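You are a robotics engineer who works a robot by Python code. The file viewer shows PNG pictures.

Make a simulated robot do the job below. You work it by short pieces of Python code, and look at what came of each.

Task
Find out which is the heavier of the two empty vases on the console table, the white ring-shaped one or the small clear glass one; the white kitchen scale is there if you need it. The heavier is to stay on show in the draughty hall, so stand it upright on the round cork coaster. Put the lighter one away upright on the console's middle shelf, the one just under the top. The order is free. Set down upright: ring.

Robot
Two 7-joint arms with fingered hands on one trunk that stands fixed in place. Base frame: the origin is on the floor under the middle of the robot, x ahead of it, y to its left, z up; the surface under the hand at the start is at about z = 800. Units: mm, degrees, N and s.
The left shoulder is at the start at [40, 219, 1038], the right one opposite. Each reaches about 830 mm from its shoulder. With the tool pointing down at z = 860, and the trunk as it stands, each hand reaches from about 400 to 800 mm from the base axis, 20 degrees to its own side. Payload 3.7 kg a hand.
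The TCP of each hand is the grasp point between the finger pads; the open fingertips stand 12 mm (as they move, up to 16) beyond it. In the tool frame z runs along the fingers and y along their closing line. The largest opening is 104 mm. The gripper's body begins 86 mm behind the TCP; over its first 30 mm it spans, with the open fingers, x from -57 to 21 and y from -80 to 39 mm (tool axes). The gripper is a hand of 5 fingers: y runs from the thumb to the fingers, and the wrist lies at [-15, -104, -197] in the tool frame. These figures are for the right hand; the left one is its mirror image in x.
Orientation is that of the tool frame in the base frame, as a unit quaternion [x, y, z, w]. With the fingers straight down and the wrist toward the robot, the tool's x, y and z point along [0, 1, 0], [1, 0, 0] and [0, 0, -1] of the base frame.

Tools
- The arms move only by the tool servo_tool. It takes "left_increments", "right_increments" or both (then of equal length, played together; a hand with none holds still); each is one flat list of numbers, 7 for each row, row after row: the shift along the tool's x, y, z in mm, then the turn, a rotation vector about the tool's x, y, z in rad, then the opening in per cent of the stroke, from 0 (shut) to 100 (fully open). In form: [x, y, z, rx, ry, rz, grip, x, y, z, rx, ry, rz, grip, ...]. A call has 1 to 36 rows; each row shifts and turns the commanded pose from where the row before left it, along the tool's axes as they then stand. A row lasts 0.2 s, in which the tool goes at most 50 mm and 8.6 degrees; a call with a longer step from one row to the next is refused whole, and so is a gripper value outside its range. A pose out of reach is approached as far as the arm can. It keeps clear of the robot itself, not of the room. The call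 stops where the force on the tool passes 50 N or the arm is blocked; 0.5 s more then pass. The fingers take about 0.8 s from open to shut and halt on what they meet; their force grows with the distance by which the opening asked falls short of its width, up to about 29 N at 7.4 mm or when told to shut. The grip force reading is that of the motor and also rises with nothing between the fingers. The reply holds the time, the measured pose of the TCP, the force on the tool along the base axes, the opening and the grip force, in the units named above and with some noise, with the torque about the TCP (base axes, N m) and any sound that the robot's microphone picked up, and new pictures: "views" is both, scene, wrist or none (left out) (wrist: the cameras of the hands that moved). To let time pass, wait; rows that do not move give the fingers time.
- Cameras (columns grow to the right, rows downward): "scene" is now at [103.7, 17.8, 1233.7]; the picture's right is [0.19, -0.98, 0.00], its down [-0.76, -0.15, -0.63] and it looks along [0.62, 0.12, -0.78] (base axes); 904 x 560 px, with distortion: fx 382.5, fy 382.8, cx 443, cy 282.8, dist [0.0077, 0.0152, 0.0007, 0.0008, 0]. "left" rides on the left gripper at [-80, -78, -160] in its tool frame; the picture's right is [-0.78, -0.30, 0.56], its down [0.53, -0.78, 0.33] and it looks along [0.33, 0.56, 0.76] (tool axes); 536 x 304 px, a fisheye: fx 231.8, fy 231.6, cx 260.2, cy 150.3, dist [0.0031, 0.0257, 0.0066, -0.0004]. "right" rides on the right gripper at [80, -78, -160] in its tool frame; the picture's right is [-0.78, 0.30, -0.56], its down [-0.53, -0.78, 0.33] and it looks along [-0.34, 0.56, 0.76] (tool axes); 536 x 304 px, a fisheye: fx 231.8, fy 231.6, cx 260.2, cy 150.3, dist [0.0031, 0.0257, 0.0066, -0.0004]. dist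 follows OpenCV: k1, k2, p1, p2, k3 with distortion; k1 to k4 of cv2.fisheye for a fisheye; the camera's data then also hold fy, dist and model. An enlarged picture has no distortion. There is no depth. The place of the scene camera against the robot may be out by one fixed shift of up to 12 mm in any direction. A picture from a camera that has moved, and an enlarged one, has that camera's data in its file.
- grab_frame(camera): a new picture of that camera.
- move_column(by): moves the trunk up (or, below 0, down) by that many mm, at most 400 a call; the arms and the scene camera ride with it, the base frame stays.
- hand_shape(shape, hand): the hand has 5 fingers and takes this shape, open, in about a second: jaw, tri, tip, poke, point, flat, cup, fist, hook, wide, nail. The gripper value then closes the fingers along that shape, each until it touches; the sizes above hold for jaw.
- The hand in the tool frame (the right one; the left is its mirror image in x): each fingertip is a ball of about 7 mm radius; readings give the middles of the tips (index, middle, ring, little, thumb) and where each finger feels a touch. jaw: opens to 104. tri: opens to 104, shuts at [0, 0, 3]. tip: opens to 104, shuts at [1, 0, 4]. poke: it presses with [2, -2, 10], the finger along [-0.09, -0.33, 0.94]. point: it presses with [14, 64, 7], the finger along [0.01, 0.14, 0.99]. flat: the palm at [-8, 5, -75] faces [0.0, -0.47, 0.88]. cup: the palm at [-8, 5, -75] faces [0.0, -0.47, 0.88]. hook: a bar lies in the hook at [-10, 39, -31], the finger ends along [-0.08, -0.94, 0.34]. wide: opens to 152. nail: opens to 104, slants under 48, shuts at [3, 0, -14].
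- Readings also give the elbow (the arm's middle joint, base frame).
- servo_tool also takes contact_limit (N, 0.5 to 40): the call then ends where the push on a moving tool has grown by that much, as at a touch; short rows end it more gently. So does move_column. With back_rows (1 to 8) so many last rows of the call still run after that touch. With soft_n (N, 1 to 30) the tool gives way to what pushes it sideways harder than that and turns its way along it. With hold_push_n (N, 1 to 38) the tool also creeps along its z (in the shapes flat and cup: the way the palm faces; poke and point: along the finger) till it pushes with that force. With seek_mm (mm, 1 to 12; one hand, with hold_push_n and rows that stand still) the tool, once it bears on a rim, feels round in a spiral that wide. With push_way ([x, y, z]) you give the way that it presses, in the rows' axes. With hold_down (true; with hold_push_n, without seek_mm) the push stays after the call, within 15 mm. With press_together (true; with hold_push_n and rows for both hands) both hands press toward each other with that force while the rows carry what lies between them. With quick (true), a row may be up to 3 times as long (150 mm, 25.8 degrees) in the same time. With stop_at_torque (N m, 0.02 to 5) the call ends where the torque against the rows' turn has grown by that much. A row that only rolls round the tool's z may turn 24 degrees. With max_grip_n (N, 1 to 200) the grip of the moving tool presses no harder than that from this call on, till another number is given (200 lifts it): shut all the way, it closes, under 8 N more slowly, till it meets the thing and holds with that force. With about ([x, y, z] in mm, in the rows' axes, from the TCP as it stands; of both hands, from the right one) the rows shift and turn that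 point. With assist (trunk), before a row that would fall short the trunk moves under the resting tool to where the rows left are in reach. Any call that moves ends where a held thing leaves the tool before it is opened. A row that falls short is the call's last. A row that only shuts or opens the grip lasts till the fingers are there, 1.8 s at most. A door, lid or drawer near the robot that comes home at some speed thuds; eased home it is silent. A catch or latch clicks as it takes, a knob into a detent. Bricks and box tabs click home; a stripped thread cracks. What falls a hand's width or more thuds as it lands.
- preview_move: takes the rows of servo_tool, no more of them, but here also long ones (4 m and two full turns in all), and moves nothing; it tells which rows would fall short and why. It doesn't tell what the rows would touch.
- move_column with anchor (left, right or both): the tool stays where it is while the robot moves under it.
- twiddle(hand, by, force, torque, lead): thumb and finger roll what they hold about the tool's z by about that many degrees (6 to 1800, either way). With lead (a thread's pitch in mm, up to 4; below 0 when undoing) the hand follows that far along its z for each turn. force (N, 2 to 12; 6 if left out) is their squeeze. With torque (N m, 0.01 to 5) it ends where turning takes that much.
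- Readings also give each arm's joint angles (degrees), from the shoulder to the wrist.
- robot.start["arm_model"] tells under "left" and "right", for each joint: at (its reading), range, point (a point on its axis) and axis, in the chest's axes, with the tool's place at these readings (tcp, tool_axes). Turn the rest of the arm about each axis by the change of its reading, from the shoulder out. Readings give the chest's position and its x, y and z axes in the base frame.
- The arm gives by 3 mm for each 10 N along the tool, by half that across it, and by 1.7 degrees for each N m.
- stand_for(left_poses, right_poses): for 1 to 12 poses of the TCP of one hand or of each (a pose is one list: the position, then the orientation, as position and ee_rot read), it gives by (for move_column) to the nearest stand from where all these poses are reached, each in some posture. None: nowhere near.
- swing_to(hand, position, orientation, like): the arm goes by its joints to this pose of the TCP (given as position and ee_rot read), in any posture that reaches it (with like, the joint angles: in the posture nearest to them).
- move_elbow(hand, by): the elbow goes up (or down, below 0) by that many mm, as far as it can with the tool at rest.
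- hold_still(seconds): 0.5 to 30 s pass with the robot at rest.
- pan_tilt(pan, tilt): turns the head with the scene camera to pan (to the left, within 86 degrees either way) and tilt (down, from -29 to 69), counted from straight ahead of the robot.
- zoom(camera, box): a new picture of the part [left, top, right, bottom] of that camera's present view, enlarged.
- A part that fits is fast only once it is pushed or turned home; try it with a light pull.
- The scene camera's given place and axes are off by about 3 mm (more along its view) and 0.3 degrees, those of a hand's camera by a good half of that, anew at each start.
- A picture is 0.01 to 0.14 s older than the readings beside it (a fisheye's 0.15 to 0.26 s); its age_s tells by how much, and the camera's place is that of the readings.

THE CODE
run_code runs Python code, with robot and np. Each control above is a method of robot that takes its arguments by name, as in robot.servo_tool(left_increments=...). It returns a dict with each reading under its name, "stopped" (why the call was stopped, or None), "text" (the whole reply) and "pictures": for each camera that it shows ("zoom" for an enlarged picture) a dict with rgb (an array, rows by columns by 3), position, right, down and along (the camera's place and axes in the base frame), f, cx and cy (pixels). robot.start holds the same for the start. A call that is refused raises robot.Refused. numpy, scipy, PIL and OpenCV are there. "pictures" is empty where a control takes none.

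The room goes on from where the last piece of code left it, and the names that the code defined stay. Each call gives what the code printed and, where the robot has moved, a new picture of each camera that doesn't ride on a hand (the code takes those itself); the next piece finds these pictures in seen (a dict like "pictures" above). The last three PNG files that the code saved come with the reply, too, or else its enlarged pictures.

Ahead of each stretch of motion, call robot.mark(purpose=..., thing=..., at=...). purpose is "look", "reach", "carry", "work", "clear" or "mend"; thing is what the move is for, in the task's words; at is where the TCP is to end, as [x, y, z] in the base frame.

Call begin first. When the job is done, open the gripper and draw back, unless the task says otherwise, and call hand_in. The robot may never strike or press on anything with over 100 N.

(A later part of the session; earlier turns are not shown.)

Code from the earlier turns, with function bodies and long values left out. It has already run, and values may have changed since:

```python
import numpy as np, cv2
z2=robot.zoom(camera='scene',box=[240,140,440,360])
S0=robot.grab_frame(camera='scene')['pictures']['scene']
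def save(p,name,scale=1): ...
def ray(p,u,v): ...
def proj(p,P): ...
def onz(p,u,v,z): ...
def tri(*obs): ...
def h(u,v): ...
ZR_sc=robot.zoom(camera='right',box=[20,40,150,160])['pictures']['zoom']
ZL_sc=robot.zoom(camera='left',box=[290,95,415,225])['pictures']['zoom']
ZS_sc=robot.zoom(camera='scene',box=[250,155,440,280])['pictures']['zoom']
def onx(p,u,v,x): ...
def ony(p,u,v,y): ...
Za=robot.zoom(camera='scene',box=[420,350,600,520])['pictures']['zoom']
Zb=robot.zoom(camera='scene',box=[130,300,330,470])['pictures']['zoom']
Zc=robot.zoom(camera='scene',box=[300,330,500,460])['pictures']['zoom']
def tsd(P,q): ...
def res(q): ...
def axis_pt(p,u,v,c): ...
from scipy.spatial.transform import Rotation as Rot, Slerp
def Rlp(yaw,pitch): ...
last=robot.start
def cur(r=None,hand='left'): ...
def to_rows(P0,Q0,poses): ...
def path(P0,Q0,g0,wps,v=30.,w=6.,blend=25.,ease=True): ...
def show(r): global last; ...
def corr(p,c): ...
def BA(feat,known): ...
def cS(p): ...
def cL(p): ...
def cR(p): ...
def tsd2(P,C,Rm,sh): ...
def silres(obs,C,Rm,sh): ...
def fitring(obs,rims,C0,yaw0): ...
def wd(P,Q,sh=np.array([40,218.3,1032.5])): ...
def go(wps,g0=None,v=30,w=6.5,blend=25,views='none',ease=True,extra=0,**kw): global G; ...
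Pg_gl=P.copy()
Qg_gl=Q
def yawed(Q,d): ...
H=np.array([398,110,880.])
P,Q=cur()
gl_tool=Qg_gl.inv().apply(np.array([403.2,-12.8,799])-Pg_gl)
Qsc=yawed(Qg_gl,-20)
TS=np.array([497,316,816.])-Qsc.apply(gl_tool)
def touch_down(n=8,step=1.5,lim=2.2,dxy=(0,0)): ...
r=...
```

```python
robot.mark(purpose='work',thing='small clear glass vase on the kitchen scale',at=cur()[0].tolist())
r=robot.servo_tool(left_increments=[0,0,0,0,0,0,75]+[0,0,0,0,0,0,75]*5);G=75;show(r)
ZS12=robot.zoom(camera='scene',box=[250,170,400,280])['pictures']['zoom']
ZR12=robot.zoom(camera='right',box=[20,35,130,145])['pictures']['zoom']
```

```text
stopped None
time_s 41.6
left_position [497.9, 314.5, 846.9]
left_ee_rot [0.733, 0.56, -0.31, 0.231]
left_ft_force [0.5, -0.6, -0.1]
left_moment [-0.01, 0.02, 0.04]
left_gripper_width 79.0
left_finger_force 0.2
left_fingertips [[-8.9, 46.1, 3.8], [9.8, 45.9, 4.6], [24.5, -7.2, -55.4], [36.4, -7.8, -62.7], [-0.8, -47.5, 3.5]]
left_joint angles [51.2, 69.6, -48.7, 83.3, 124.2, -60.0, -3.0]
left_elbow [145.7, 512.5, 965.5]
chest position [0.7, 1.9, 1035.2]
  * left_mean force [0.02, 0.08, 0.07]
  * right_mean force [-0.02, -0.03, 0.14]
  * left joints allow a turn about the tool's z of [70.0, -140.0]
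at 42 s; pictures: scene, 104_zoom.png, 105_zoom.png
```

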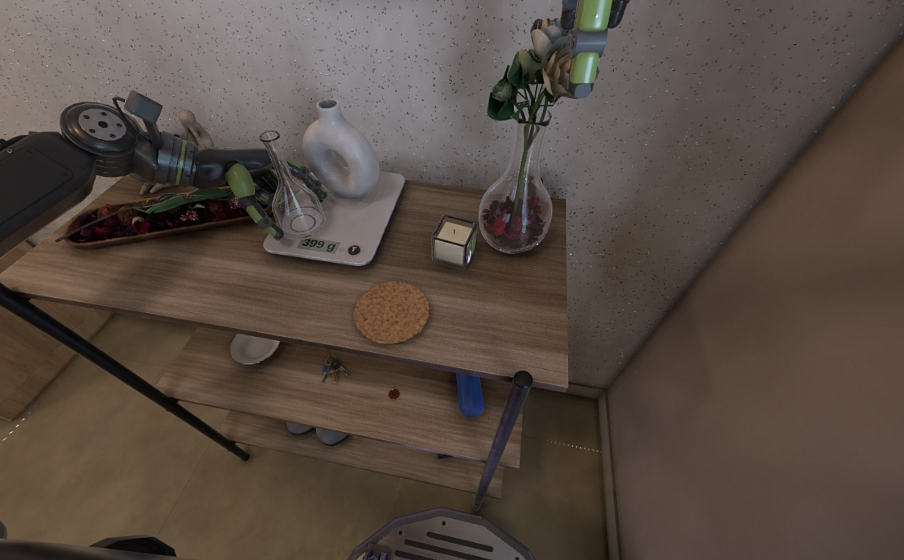

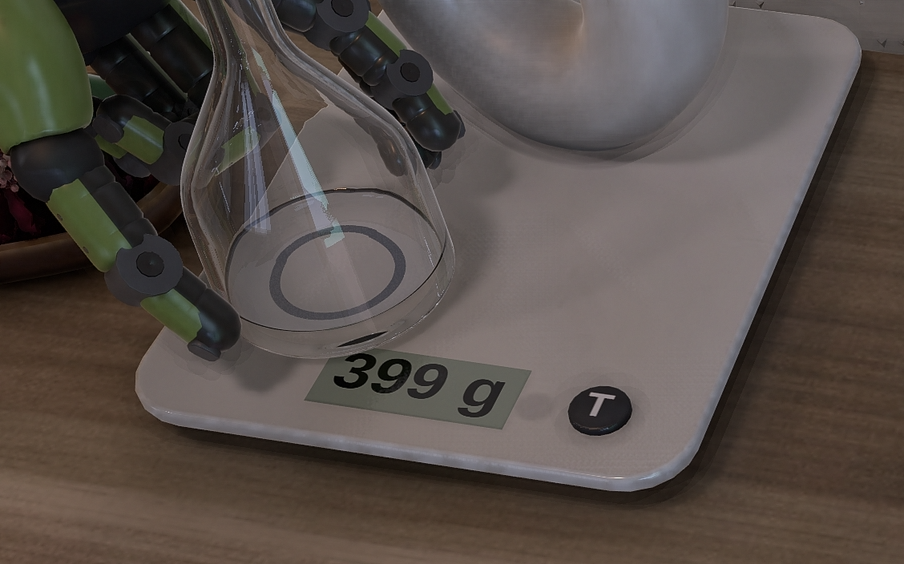

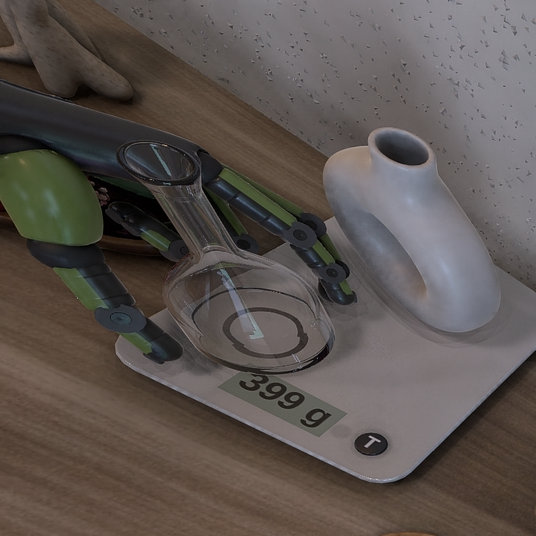

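```python
c0=cS(S0)
print('shelf FR corner',onx(cS(Za),482,388,317.5),ony(cS(Za),482,388,-90.3))
print('shelf front edge',[onx(cS(Zb),*uv,317.5) for uv in [(300,334),(600,394),(890,452)]],[onx(cS(Zc),*uv,317.5) for uv in [(20,402),(400,481),(750,555)]])
print('top front edge',[onz(cS(Zb),*uv,799) for uv in [(20,18),(450,92),(880,170)]])
zs=450
print('keys',[onz(cS(Zc),*uv,zs) for uv in [(113,238),(173,233),(229,195),(150,114),(117,180)]])
print('dish',[onz(cS(Zb),*uv,zs+20) for uv in [(451,170),(470,205),(520,215),(580,188),(612,142)]])
P,Q=cur()
Qsh=yawed(Qg_gl,35)   # yaw -50
wps=[(P+[-4,2,36],Q,0),((400,365,890),yawed(Qg_gl,-5),0),((245,400,875),yawed(Qg_gl,25),0),((240,402,740),Qsh,0),((255,402,530),Qsh,0)]
ps=path(P,Q,0,wps,v=36,w=6,blend=30)
ps2=path(ps[-1][0],Qsh,0,[((390,402,500),Qsh,0),((390,402,478),Qsh,0)],v=30)
print(len(ps),len(ps2),[round(wd(p,q)) for p,q,g in ps+ps2])
print(robot.preview_move(left_increments=to_rows(P,Q,ps+ps2))['text'])
for p,q,g in ps: print(p,p+q.apply([17,62,-30]),p+q.apply([15,-104,-197]))
```

```text
shelf FR corner [317.5 -91.5 431.2] [315.3 -90.3 439.6]
shelf front edge [array([317.5, 630.4, 414.3]), array([317.5, 417.5, 417.8]), array([317.5, 224.6, 421. ])] [array([317.5, 359.5, 424.8]), array([317.5, 171.4, 422.7]), array([317.5,   6.3, 418.9])]
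top front edge [array([317.3, 535.8, 799. ]), array([318.4, 343.1, 799. ]), array([317.8, 165.2, 799. ])]
keys [array([394.9, 337.3, 450. ]), array([403. , 309.2, 450. ]), array([427.5, 288.9, 450. ]), array([462.7, 344.5, 450. ]), array([424.5, 347.1, 450. ])]
dish [array([423.8, 557.5, 470. ]), array([402.7, 531.8, 470. ]), array([402.3, 496.1, 470. ]), array([427.9, 466.9, 470. ]), array([464.1, 461.8, 470. ])]
21 7 [482, 465, 436, 409, 382, 353, 326, 302, 281, 266, 264, 267, 275, 288, 309, 333, 358, 384, 412, 432, 442, 446, 456, 467, 479, 495, 507, 516]
every row is in reach
left fingertips at the last pose, as now bent (base frame): [[433.0, 426.0, 480.0], [425.0, 436.0, 467.0], [350.0, 442.0, 497.0], [341.0, 451.0, 495.0], [358.0, 372.0, 474.0]]
[496.  315.4 863.9] [564.7 331.  872.2] [437.  488.4 992.2]
[478.7 324.4 881.6] [546.7 342.5 890. ] [ 413.1  494.9 1010. ]
[450.4 339.  886.2] [516.6 363.  894.7] [ 370.1  503.  1014.6]
[420.1 354.4 888.4] [484. 384. 897.] [ 325.8  510.8 1016.9]
[390.2 366.3 888.5] [451.1 401.6 897.2] [ 282.   513.3 1017. ]
[360.7 373.9 886.2] [417.8 415.1 894.9] [ 238.4  509.5 1014.7]
[331.2 380.5 883.3] [384.  427.2 892. ] [ 196.2  503.3 1011.9]
[301.8 387.2 880.5] [349.7 438.8 889.2] [ 155.2  496.  1009. ]
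[272.4 393.8 877.7] [314.9 449.9 886.3] [ 115.7  487.5 1006.2]
[250.9 398.7 866. ] [287.9 458.7 874.7] [ 86.  477.  994.5]
[243.6 400.5 838.5] [277.9 462.  847.2] [ 75.4 471.5 967.1]
[242.4 401.  804.4] [273.9 464.  813.1] [ 71.2 464.5 932.9]
[241.1 401.6 770.3] [269.8 465.8 779. ] [ 67.3 457.4 898.8]
[241.  401.9 736.2] [267.2 467.3 744.9] [ 65.1 450.9 864.7]
[242.7 402.  702.1] [268.9 467.4 710.8] [ 66.9 451.  830.6]
[245.1 402.  668. ] [271.3 467.4 676.7] [ 69.3 451.  796.5]
[247.6 402.  633.9] [273.8 467.4 642.6] [ 71.7 451.  762.5]
[250.  402.  599.9] [276.2 467.4 608.5] [ 74.2 451.  728.4]
[252.4 402.  565.8] [278.6 467.4 574.5] [ 76.6 451.  694.3]
[254.1 402.  541.9] [280.3 467.4 550.6] [ 78.3 451.  670.5]
[255. 402. 530.] [281.2 467.4 538.7] [ 79.1 451.  658.5]
at 42 s; pictures: scene
```

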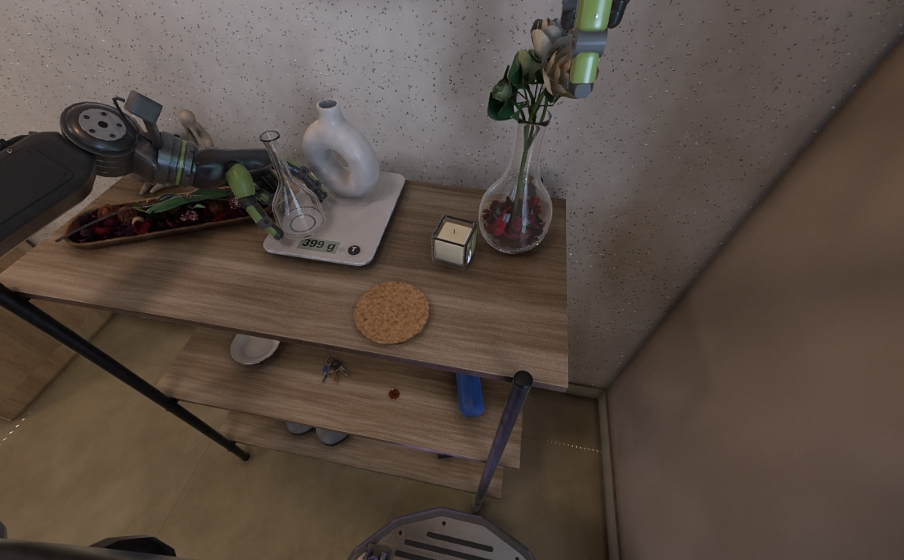

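```python
robot.mark(purpose='reach',thing='small clear glass vase',at=cur()[0].tolist())
P,Q=cur()
rows=to_rows(P,Q,[(P+[0,0,-1.5],Q,68),(P+[0,0,-1.5],Q,0),(P+[0,0,-1.5],Q,0),(P+[0,0,-1.5],Q,0)])
r=robot.servo_tool(left_increments=rows,max_grip_n=15);G=0;show(r)
ok=sum(t is not None for t in r.get('left_touch',[]))>=3 and 56<r['left_gripper_width']<66
print(ok)
if ok:
    P,Q=cur();Pg2=P.copy();Qg2=Q
    robot.mark(purpose='carry',thing='small clear glass vase',at=[390,405,462])
    wps=[(P+[-4,2,38],Q,0),((400,365,890),yawed(Q,15),0),((243,400,878),yawed(Q,45),0),((238,402,740),yawed(Q,55),0),((258,402,530),yawed(Q,55),0)]
    r=go(wps,v=36,w=6,blend=30)
    D1=robot.grab_frame(camera='left')['pictures']['left'];save(D1,'D1.png',2)
```

```text
stopped None
time_s 43.8
left_position [498.7, 314.5, 844.7]
left_ee_rot [0.733, 0.56, -0.31, 0.231]
left_ft_force [-0.4, -0.2, 0.1]
left_moment [0.02, -0.02, -0.03]
left_gripper_width 59.0
left_finger_force 14.7
left_fingertips [[-8.7, 35.2, 3.9], [8.9, 37.2, 3.8], [24.0, -6.6, -64.1], [35.6, -6.8, -68.7], [0.2, -37.7, 2.7]]
left_joint angles [51.0, 69.5, -48.7, 83.2, 124.2, -59.9, -3.2]
left_elbow [143.5, 510.3, 965.3]
chest position [0.6, 1.9, 1035.2]
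  * left_mean force [-0.54, -0.2, 0.09]
  * left_touch [[-7.7, 31.0, 4.0], [8.6, 32.5, 4.2], None, None, [-0.2, -32.8, 4.2]]
  * right_mean force [-0.01, -0.01, -0.25]
  * left joints allow a turn about the tool's z of [70.0, -140.0]
True
stopped None
time_s 50.2
left_position [258.3, 404.3, 526.9]
left_ee_rot [0.392, 0.834, -0.167, 0.351]
left_ft_force [-0.1, -0.2, -1.0]
left_moment [0.03, -0.03, -0.04]
left_gripper_width 57.8
left_finger_force 15.3
left_fingertips [[-8.7, 35.2, 3.9], [8.9, 37.2, 3.8], [25.2, -4.3, -66.6], [37.1, -6.0, -70.3], [0.2, -37.7, 2.7]]
left_joint angles [-37.6, 12.9, 32.4, 93.1, 92.8, -34.7, -20.4]
left_elbow [-131.9, 300.7, 779.9]
chest position [-0.6, 1.3, 1034.4]
  * left_touch [[-7.3, 31.0, 3.0], [9.3, 33.3, 3.9], None, None, [0.3, -33.1, 3.3]]
  * left joints allow a turn about the tool's z of [150.0, 0.0]
rows 21 target [258 402 530] err [ 0.3  2.3 -3.1] deg 0.4
at 50 s; pictures: scene, D1.png
```

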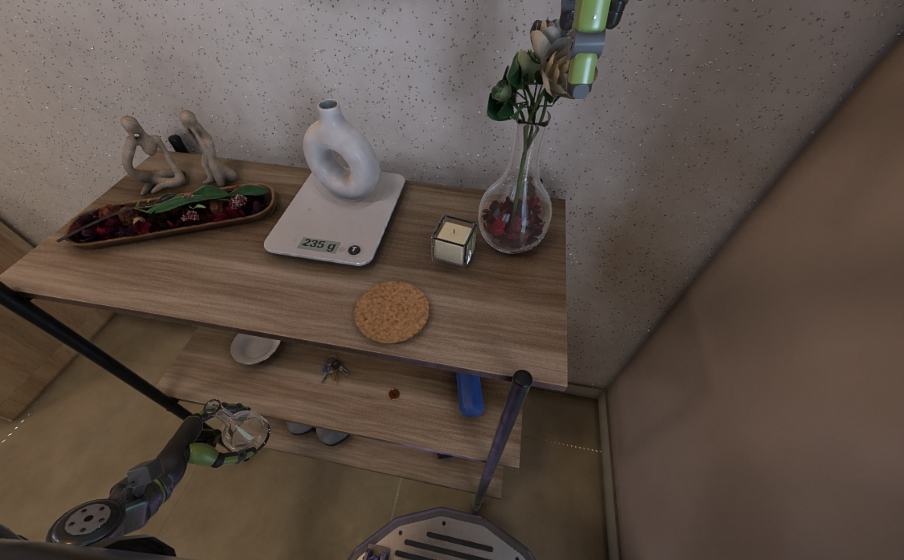

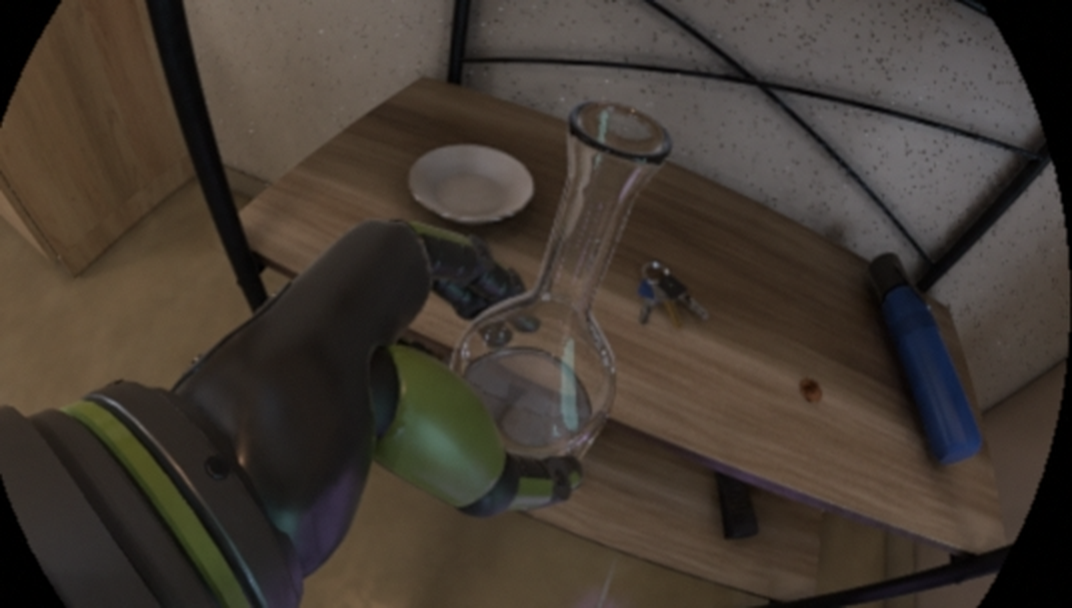

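```python
ZD=robot.zoom(camera='left',box=[300,115,430,220])['pictures']['zoom']
ZSd=robot.zoom(camera='scene',box=[180,325,420,475])['pictures']['zoom']
ZDd=robot.zoom(camera='left',box=[190,30,350,180])['pictures']['zoom']
```

```text
at 50 s; pictures: 114_zoom.png, 115_zoom.png, 116_zoom.png
```

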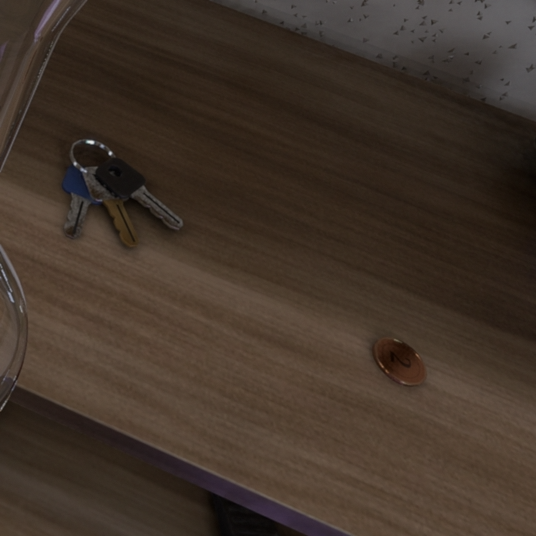

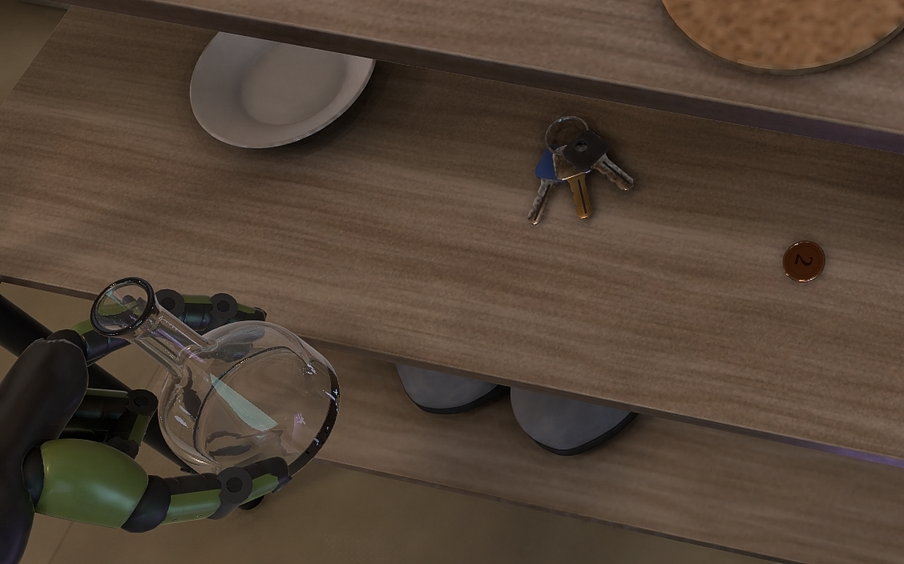

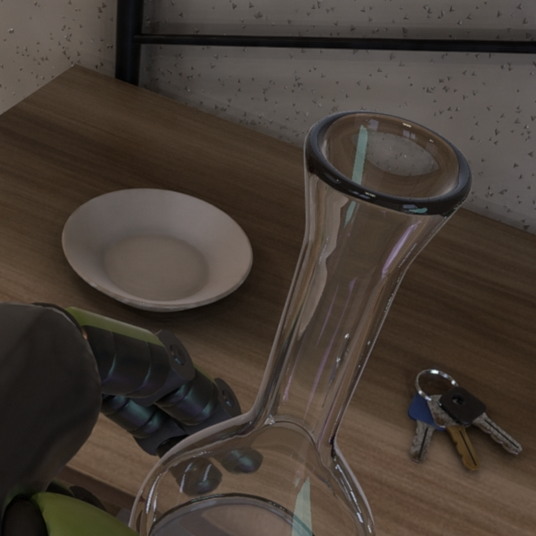

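```python
a,b,c=cL(ZD),cS(ZSd),cL(ZDd)
print('coin',tri((a,400,361),(b,804,261)))
print('key1',tri((a,71,235),(b,533,222)),'key2',tri((a,132,246),(b,586,218)),'key3',tri((a,180,227),(b,632,187)))
rim,e=tri((c,387,163),(b,122,306));print('rim',rim,e)
P,Q=cur();mid=P+Q.apply([0,-.7,3.]);print('grip mid',mid,'rim-mid',rim-mid)
print('dish bottom',tri((c,154,271),(b,290,86)))
zs=tri((a,400,361),(b,804,261))[0][2]-2
print('edge',[onz(a,*uv,zs) for uv in [(20,385),(180,458),(340,530)]],[onz(b,*uv,zs) for uv in [(20,277),(450,368),(880,455)]])
print('dish rim',[onz(c,*uv,zs+22) for uv in [(62,238),(90,283),(165,308),(235,288),(252,255),(215,205),(140,188)]])
```

```text
coin (array([410.2, 183.5, 430.9]), [0.2, 0.2])
key1 (array([402.8, 345. , 431.1]), [0.1, 0.1]) key2 (array([410.9, 315.4, 431.7]), [0.3, 0.3]) key3 (array([433.6, 294.8, 434.1]), [0.2, 0.2])
rim [254.9 405.5 649. ] [0.6, 0.6]
grip mid [259.1 402.2 524.8] rim-mid [ -4.3   3.3 124.2]
dish bottom (array([455.6, 522.9, 436.5]), [0.9, 0.9])
edge [array([316.5, 348.1, 428.9]), array([316.1, 279.1, 428.9]), array([316.1, 213.7, 428.9])] [array([316.4, 620. , 428.9]), array([314.8, 358. , 428.9]), array([315.3, 115.7, 428.9])]
dish rim [array([435.1, 570.9, 450.9]), array([410.5, 539.3, 450.9]), array([414.7, 496.9, 450.9]), array([450.9, 470.9, 450.9]), array([484.1, 473.3, 450.9]), array([517.1, 511.4, 450.9]), array([505. , 557.7, 450.9])]
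at 50 s; pictures: none, as the robot has not moved
```

```python
P,Q=cur()
up=(rim-mid)/np.linalg.norm(rim-mid);ax=np.cross(up,[0,0,1])*0.8
Qf=Rot.from_rotvec(ax)*Q
TF=np.array([387.5,403,457.7])
robot.mark(purpose='carry',thing='small clear glass vase',at=TF.tolist())
r=go([(TF+[-14,0,34],Qf,0),(TF+[0,0,9],Qf,0)],v=26,w=5,blend=14)
if r is not None and not r['stopped']:
    r=touch_down(n=11)
ZSe=robot.zoom(camera='scene',box=[180,325,420,475])['pictures']['zoom']
D2=robot.grab_frame(camera='left')['pictures']['left'];save(D2,'D2.png',2)
```

```text
stopped None
time_s 52.4
left_position [386.8, 404.3, 467.0]
left_ee_rot [0.394, 0.841, -0.164, 0.334]
left_ft_force [-0.1, 0.4, -1.5]
left_moment [0.0, 0.01, 0.01]
left_gripper_width 57.8
left_finger_force 15.0
left_fingertips [[-8.7, 35.2, 3.9], [8.9, 37.2, 3.8], [25.2, -4.3, -66.6], [37.1, -6.0, -70.3], [0.2, -37.7, 2.7]]
left_joint angles [-13.3, 17.8, 21.2, 70.3, 82.8, -29.2, -17.4]
left_elbow [-12.7, 322.2, 737.7]
chest position [0.7, 0.5, 1034.3]
  * left_touch [[-8.2, 30.6, 4.5], [8.9, 32.9, 3.8], None, None, [0.5, -33.0, 2.8]]
  * left joints allow a turn about the tool's z of [0.0, 0.0]
rows 8 target [387.5 403.  466.7] err [-0.7  1.3  0.3] deg 0.19
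stopped stopped in row 10 (left hand): the force on the tool changed by as much as was asked; the commanded pose now lies on the row's line, as far along as the tool got
time_s 55.0
left_position [388.2, 402.8, 456.4]
left_ee_rot [0.394, 0.841, -0.163, 0.334]
left_ft_force [-0.5, -0.4, -1.5]
left_moment [0.02, -0.02, -0.04]
left_gripper_width 57.7
left_finger_force 15.4
left_fingertips [[-8.7, 35.2, 3.9], [8.9, 37.2, 3.8], [25.2, -4.3, -66.6], [37.1, -6.0, -70.3], [0.2, -37.7, 2.7]]
left_joint angles [-11.9, 17.0, 21.5, 67.6, 84.8, -29.2, -21.2]
left_elbow [-4.4, 320.4, 734.8]
chest position [0.7, 0.4, 1034.3]
  * left_touch [[-9.3, 31.9, 3.4], [9.5, 33.4, 3.4], None, None, [-0.1, -33.1, 3.7]]
  * left joints allow a turn about the tool's z of [0.0, 0.0]
  * stopped in row 10 (left hand) the force on the tool changed by as much as was asked; the commanded pose now lies on the row's line, as far along as the tool got
at 55 s; pictures: scene, D2.png
```

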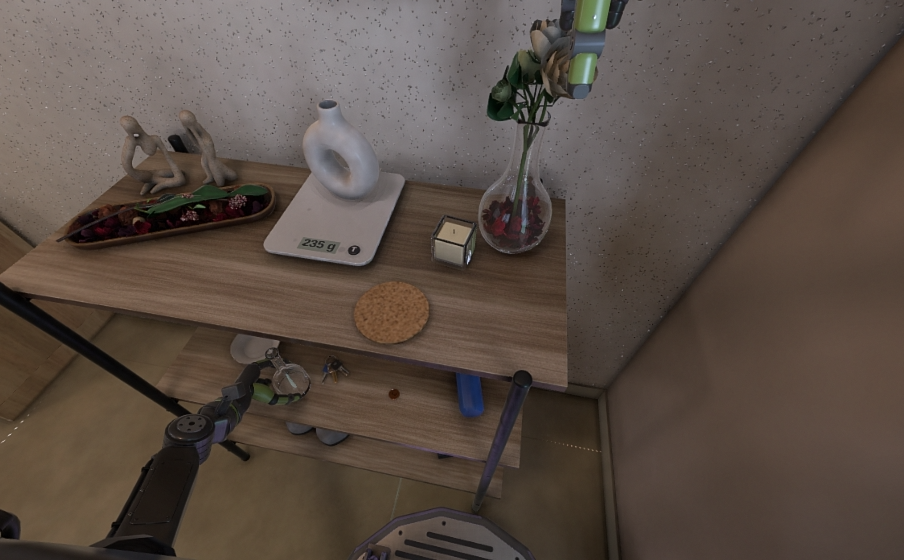

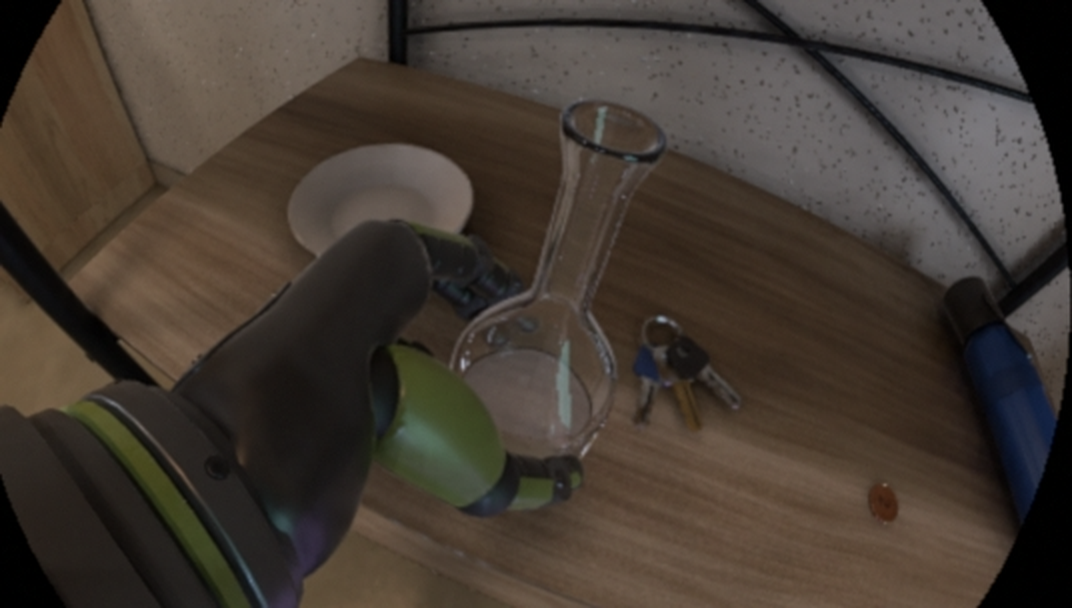

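```python
r=robot.hold_still(seconds=1);show(r)
ZSe=robot.zoom(camera='scene',box=[235,335,345,415])['pictures']['zoom']
ZDe=robot.zoom(camera='left',box=[200,35,360,260])['pictures']['zoom']
```

```text
stopped None
time_s 56.0
left_position [387.8, 402.3, 456.2]
left_ee_rot [0.394, 0.841, -0.163, 0.334]
left_ft_force [0.6, -0.7, -1.1]
left_moment [-0.02, -0.05, -0.01]
left_gripper_width 57.7
left_finger_force 15.3
left_fingertips [[-8.7, 35.2, 3.9], [8.9, 37.2, 3.8], [25.2, -4.3, -66.6], [37.1, -6.0, -70.3], [0.2, -37.7, 2.7]]
left_joint angles [-12.0, 16.9, 21.6, 67.7, 84.9, -29.1, -21.4]
left_elbow [-7.2, 318.5, 737.5]
chest position [0.8, 0.4, 1034.3]
  * left_mean force [0.04, 0.53, -0.83]
  * left_touch [[-9.3, 30.9, 4.4], [9.3, 32.6, 4.5], None, None, [-0.1, -33.1, 2.7]]
  * right_mean force [-0.21, 0.21, 0.3]
at 56 s; pictures: scene, 124_zoom.png, 125_zoom.png
```

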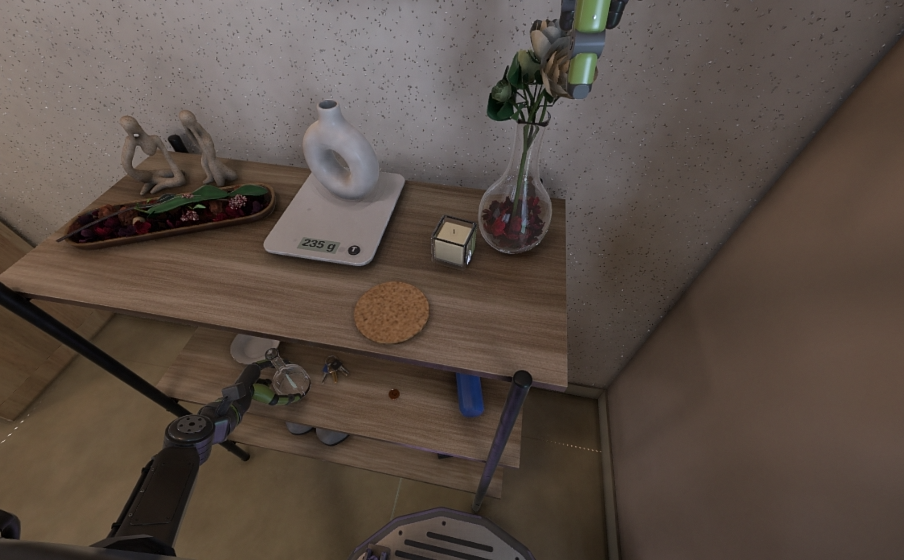

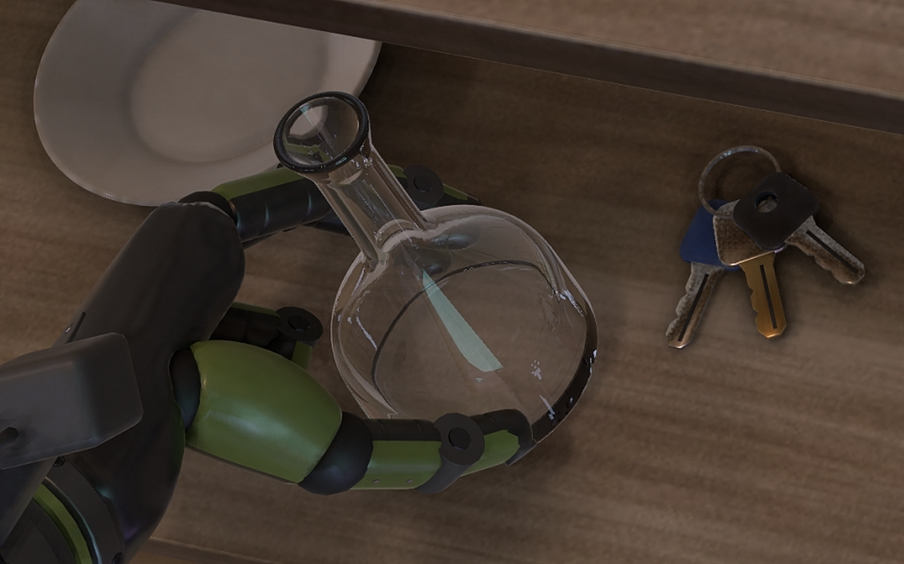

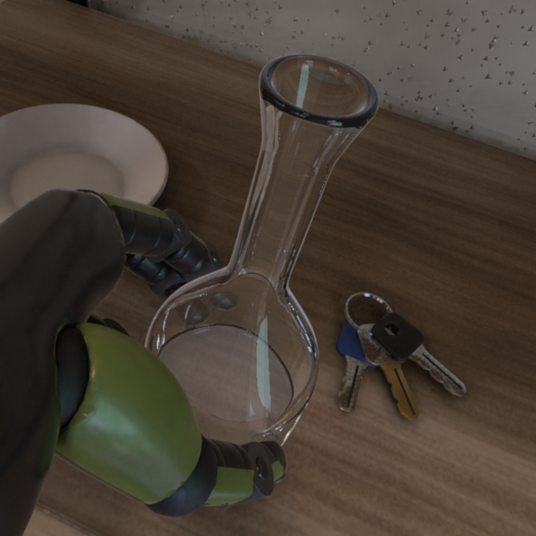

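```python
P,Q=cur()
P1=P+[0,0,-1.2]
out=np.array([250,440,545.])
robot.mark(purpose='clear',thing='small clear glass vase',at=out.tolist())
ps=[(P1,Q,0),(P1,Q,62),(P1,Q,80)]+path(P1,Q,80,[(P1+[-40,47,30],Q,80),(out,Q,78)],v=24,blend=14)
rows=to_rows(P,Q,ps)
t=robot.preview_move(left_increments=rows)['text'];print(t)
if t.startswith('every'):
    r=robot.servo_tool(left_increments=rows);G=78;show(r)
    ZSf=robot.zoom(camera='scene',box=[215,325,365,425])['pictures']['zoom']
    D3=robot.grab_frame(camera='left')['pictures']['left'];save(D3,'D3.png',2)
```

```text
every row is in reach
left fingertips at the last pose, as now bent (base frame): [[283.0, 454.0, 549.0], [276.0, 465.0, 537.0], [207.0, 486.0, 577.0], [198.0, 493.0, 571.0], [222.0, 413.0, 544.0]]
stopped None
time_s 60.1
left_position [251.3, 436.8, 547.7]
left_ee_rot [0.394, 0.841, -0.163, 0.334]
left_ft_force [-0.4, -0.7, 0.5]
left_moment [0.03, 0.03, -0.06]
left_gripper_width 81.3
left_finger_force 0.0
left_fingertips [[-8.9, 47.4, 4.3], [8.4, 47.7, 4.2], [25.3, -6.8, -55.1], [37.9, -7.7, -62.0], [0.1, -48.0, 2.4]]
left_joint angles [-39.7, 17.0, 35.3, 94.6, 91.3, -36.6, -15.3]
left_elbow [-138.1, 323.3, 795.3]
chest position [-0.2, 0.8, 1035.2]
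  * left joints allow a turn about the tool's z of [150.0, 0.0]
at 60 s; pictures: scene, D3.png
```

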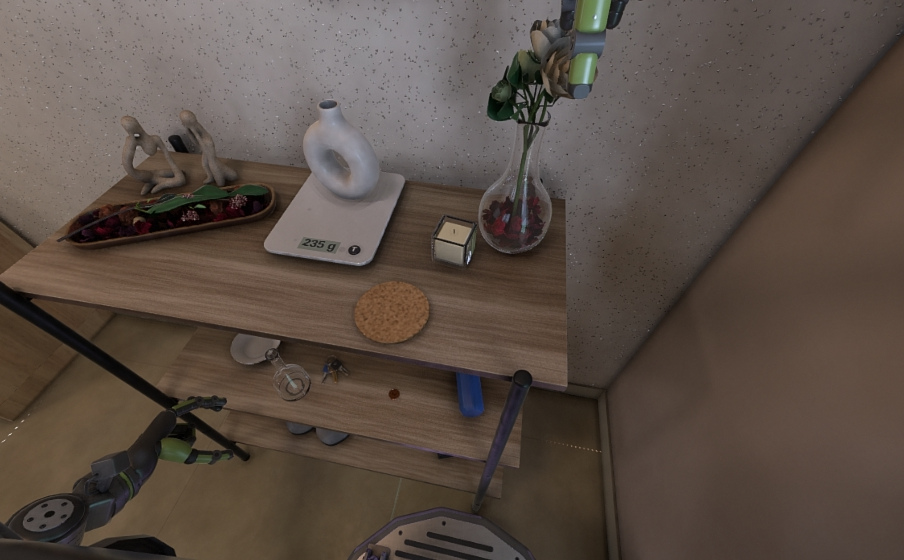

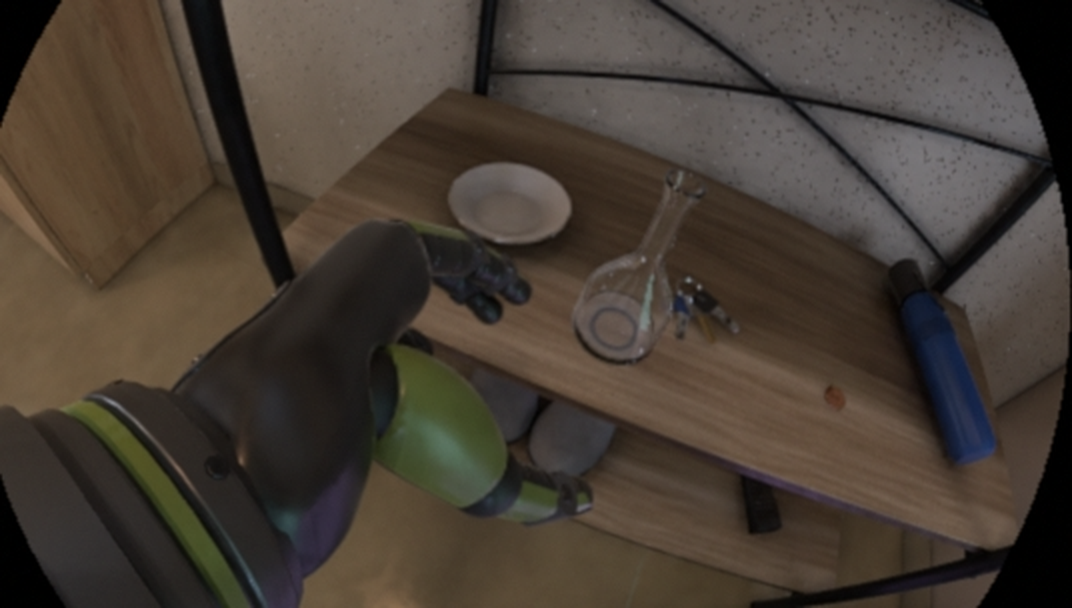

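```python
print('glass on shelf: rim',tri((cL(D3),*h(685,185)),(cS(seen['scene']),272,354)),'base',tri((cL(D3),*h(612,328)),(cS(seen['scene']),294,385)))
Qt=Rlp(-105,68)
CT=np.array([593.3,275.6,917.5]);TT=CT-Qt.apply([0,0,3.5])
pre=TT-Qt.apply([0,0,78])
P,Q=cur()
wps=[((236,420,720),Rlp(-52,47),78),((240,410,885),Rlp(-64,50),78),((360,370,985),Rlp(-86,57),76),((540,315,1012),Rlp(-103,66),74),(pre,Qt,74)]
ps=path(P,Q,78,wps,v=40,w=6.5,blend=40)
Qc=Rlp(-100,68);TC=np.array([378.3,140.3,917.5-816+804])-Qc.apply([0,0,3.5])
ps2=path(pre,Qt,74,[(TT,Qt,74),(TT+[0,0,32],Qt,0),(TC+[0,0,32],Qc,0),(TC,Qc,0)],v=50,w=8,ease=False)
print(len(ps),len(ps2),[round(wd(p,q)) for p,q,g in ps+ps2])
print(robot.preview_move(left_increments=to_rows(P,Q,ps+ps2))['text'])
for p,q,g in ps: print(p,p+q.apply([17,62,-10]),p+q.apply([15,-104,-197]))
```

```text
glass on shelf: rim (array([386.7, 401.4, 577.5]), [0.9, 0.9]) base (array([387.8, 403.5, 432.6]), [0.1, 0.1])
21 8 [426, 395, 365, 336, 310, 293, 281, 274, 273, 280, 295, 315, 340, 365, 390, 418, 449, 481, 511, 530, 540, 520, 510, 476, 426, 377, 329, 283, 258]
every row is in reach
left fingertips at the last pose, as now bent (base frame): [[424.0, 126.0, 907.0], [427.0, 142.0, 900.0], [379.0, 188.0, 949.0], [381.0, 202.0, 951.0], [331.0, 151.0, 904.0]]
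[249.6 434.9 566.9] [285.3 489.1 561.8] [ 77.2 483.1 700.3]
[246.2 431.2 605.2] [282.2 485.2 600.3] [ 74.  480.  738.7]
[242.8 427.5 643.5] [279.2 481.2 638.8] [ 70.9 476.8 777.1]
[239.4 423.7 681.8] [276.1 477.3 677.3] [ 67.7 473.6 815.5]
[237.2 420.4 720.1] [274.3 473.7 715.9] [ 65.8 470.9 854. ]
[237.  417.7 758.6] [276.5 469.2 754.6] [ 69.1 475.1 894.1]
[237.9 415.3 797.2] [279.9 464.9 793.5] [ 73.8 479.4 934.4]
[238.8 413.  835.7] [283.2 460.5 832.2] [ 79.  483.6 974.7]
[244.4 409.4 871.9] [291.  454.7 868.6] [  89.   486.3 1012.6]
[261.9 402.8 901.7] [311.9 444.3 899.1] [ 114.1  488.4 1045.5]
[289.5 393.5 926.3] [343.1 430.3 924.3] [ 151.1  488.1 1073.7]
[318.3 383.9 950.2] [375.  415.7 948.9] [ 190.1  486.6 1101.5]
[347.9 374.1 972.2] [407.3 400.6 971.2] [ 230.6  483.7 1127.4]
[380.7 363.7 986.5] [441.9 385.7 986.2] [ 272.1  476.9 1145.4]
[416.7 352.7 993.5] [479.1 370.9 993.9] [ 314.5  467.1 1155.7]
[453.2 341.5 999. ] [ 516.7  356.  1000.1] [ 357.6  456.6 1164.6]
[ 489.8  330.3 1004.5] [ 554.   340.9 1006.1] [ 400.7  445.7 1173.6]
[ 526.4  319.9 1007.7] [ 591.1  326.5 1009.8] [ 443.7  434.9 1180.3]
[ 562.9  311.6 1003.9] [ 627.8  315.9 1006.4] [ 483.6  425.3 1178.9]
[588.4 307.2 997. ] [653.4 310.4 999.8] [ 510.2  419.5 1173.4]
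[601.2 305.1 993.1] [666.1 307.9 996. ] [ 523.4  416.7 1170.1]
at 60 s; pictures: scene
```

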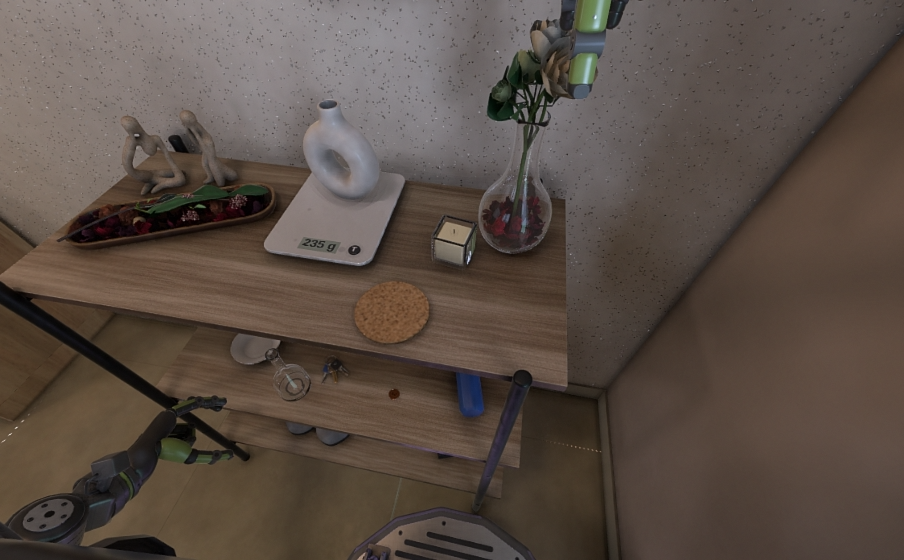

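```python
robot.mark(purpose='reach',thing='white ring-shaped vase',at=TT.tolist())
r=go(wps,v=40,w=6.5,blend=40)
ZS13=robot.zoom(camera='scene',box=[240,40,430,215])['pictures']['zoom']
ZR13=robot.zoom(camera='right',box=[50,15,130,115])['pictures']['zoom']
ZL13=robot.zoom(camera='left',box=[200,130,360,280])['pictures']['zoom']
```

```text
stopped None
time_s 65.3
left_position [600.6, 307.7, 991.7]
left_ee_rot [0.778, 0.599, -0.152, 0.115]
left_ft_force [-0.8, 0.0, -0.4]
left_moment [0.0, 0.02, -0.01]
left_gripper_width 77.2
left_finger_force 0.0
left_fingertips [[-9.0, 44.5, 4.2], [8.7, 46.2, 4.5], [25.3, -6.8, -55.1], [37.9, -7.7, -62.0], [-1.3, -45.1, 3.1]]
left_joint angles [-58.2, 130.2, 60.0, 64.4, 133.7, -59.1, -3.3]
left_elbow [233.0, 449.9, 1141.6]
chest position [1.5, 2.0, 1035.4]
  * left joints allow a turn about the tool's z of [30.0, -80.0]
rows 21 target [601.2 305.1 993.1] err [-0.6  2.6 -1.4] deg 0.24
at 65 s; pictures: scene, 136_zoom.png, 137_zoom.png, 138_zoom.png
```

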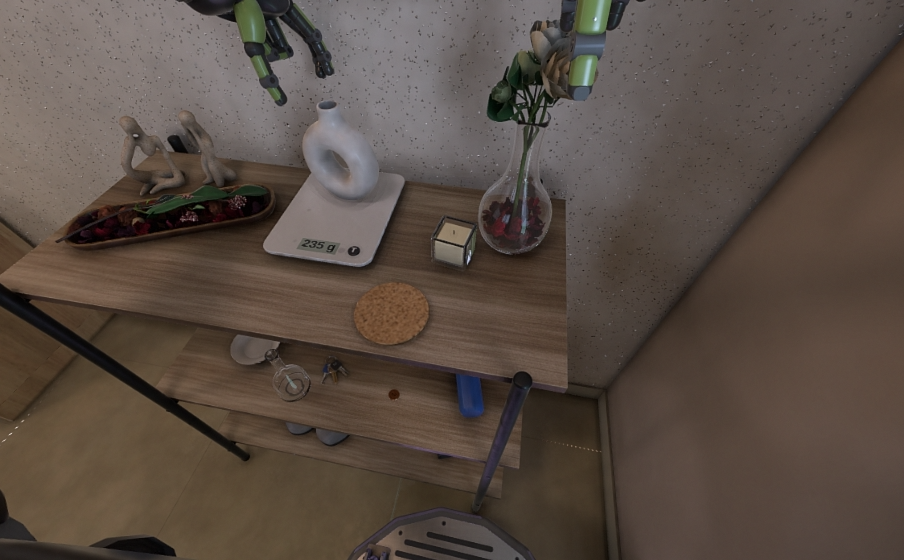

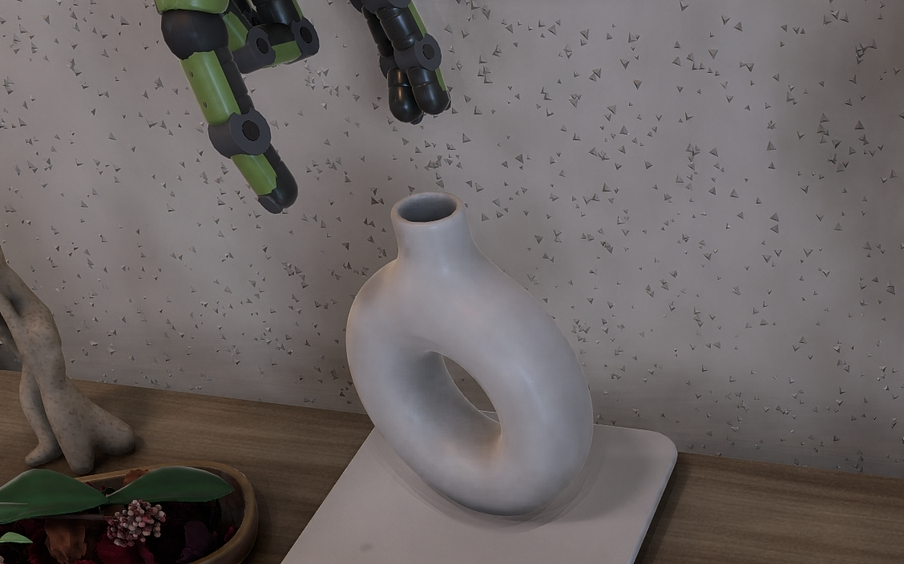

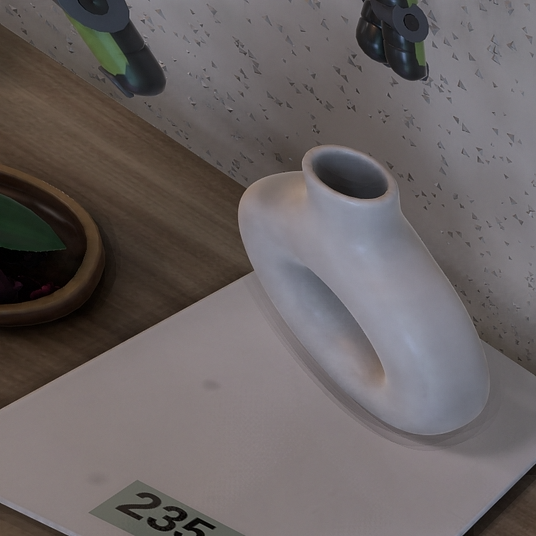

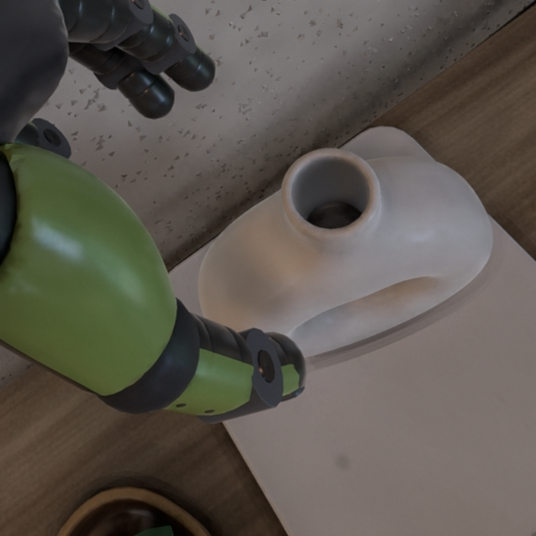

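```python
obs4=[(cS(ZS13),[(346,335),(351,303),(366,279),(505,277),(545,315),(577,365),(592,420),(586,462),(560,498),(515,515),(470,503),(425,475),(385,435),(355,380),(440,353),(470,372),(492,402),(448,375),(475,407)]),
(cR(ZR13),[(238,215),(247,188),(275,174),(250,262),(275,310),(310,360),(350,402),(390,427),(430,434),(470,420),(489,385),(483,340),(460,292),(435,255),(410,222)]),
(cL(ZL13),[(199,285),(212,245),(245,212),(395,158),(440,163),(472,188),(492,230),(482,268),(450,297),(400,324),(350,344)])]
Cr,Rr=fitring(obs4,[(cL(ZL13),(331,193)),(cR(ZR13),(350,173)),(cS(ZS13),(427,208))],[593,275,876],-15)
P,Q=cur()
print('tips pred',proj(cS(ZS13),P+Q.apply(np.array(last['left_fingertips'])))[[0,1,4]],proj(cR(ZR13),P+Q.apply(np.array(last['left_fingertips'])))[[0,1,4]])
ps2=path(P,Q,74,[(TT,Qt,74),(TT+[0,0,32],Qt,0),(TC+[0,0,32],Qc,0),(TC,Qc,0),(TC-Qc.apply([0,0,90]),Qc,70)],v=25,w=8,ease=False,blend=5)
print([round(wd(p,q)) for p,q,g in ps2])
print(robot.preview_move(left_increments=to_rows(P,Q,ps2))['text'])
```

```text
centre [591.3 274.6 877.8] euler [  0.1  -0.8 -15.4] up [-0.014, 0.002, 1.0] tilt 0.8 rim [590.  274.8 968.1] base [592.2 274.5 817.8] rms 1.07
tips pred [[430.7  95.5]
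 [406.6 103.4]
 [281.  183.8]] [[405.8  65.6]
 [380.7  48.5]
 [141.7  74. ]]
[530, 520, 511, 512, 503, 478, 454, 430, 406, 382, 358, 335, 311, 289, 267, 260, 264, 273, 285, 298]
every row is in reach
left fingertips at the last pose, as now bent (base frame): [[427.0, 157.0, 991.0], [431.0, 173.0, 985.0], [385.0, 219.0, 1033.0], [387.0, 233.0, 1035.0], [339.0, 181.0, 989.0]]
at 65 s; pictures: scene
```

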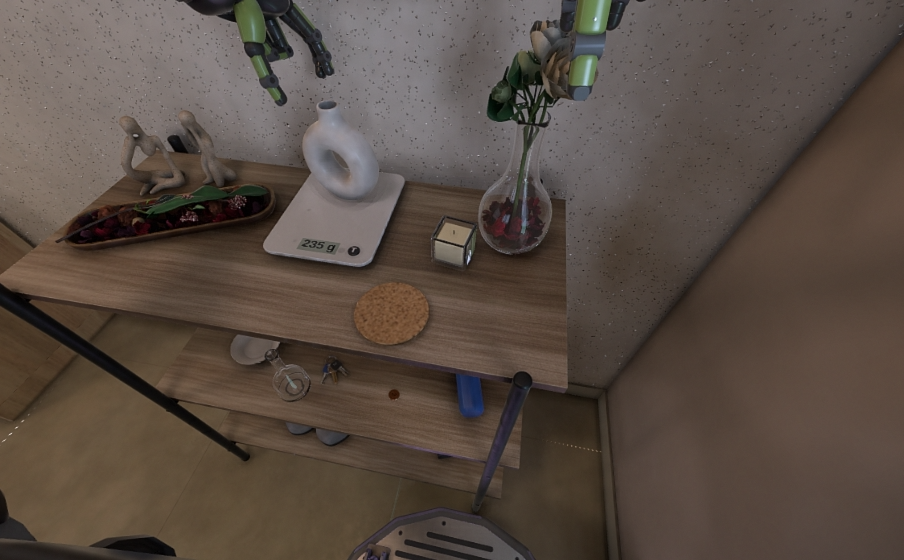

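```python
CT=np.array([592,275,918.]);TT=CT-Qt.apply([0,0,3.5])
robot.mark(purpose='reach',thing='white ring-shaped vase',at=TT.tolist())
r=go([(TT,Qt,70)],v=20)
P,Q=cur();tp=P+Q.apply(np.array(last['left_fingertips']));print(tp,(tp[0]+tp[1])/4+tp[4]/2)
ZS14=robot.zoom(camera='scene',box=[250,60,420,215])['pictures']['zoom']
ZR14=robot.zoom(camera='right',box=[50,15,130,115])['pictures']['zoom']
ZL14=robot.zoom(camera='left',box=[180,90,360,270])['pictures']['zoom']
```

```text
stopped None
time_s 67.0
left_position [593.6, 277.2, 920.7]
left_ee_rot [0.778, 0.599, -0.152, 0.115]
left_ft_force [0.7, -0.6, -0.2]
left_moment [0.0, 0.03, -0.04]
left_gripper_width 73.0
left_finger_force 0.0
left_fingertips [[-9.9, 42.8, 4.1], [9.2, 43.5, 3.8], [25.3, -6.8, -55.1], [36.9, -8.4, -60.8], [0.8, -43.7, 3.0]]
left_joint angles [-60.9, 128.6, 54.7, 75.6, 132.0, -46.1, 0.1]
left_elbow [230.2, 455.8, 1128.9]
chest position [1.5, 2.2, 1034.5]
  * left joints allow a turn about the tool's z of [30.0, -80.0]
rows 6 target [592.3 276.3 921.2] err [ 1.3  0.9 -0.5] deg 0.24
[[632.2 255.9 920.5]
 [637.4 272.9 913.6]
 [598.4 321.5 962.4]
 [600.2 334.4 963.3]
 [551.3 288.  917.8]] [593.  276.2 917.4]
at 67 s; pictures: scene, 144_zoom.png, 145_zoom.png, 146_zoom.png
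```

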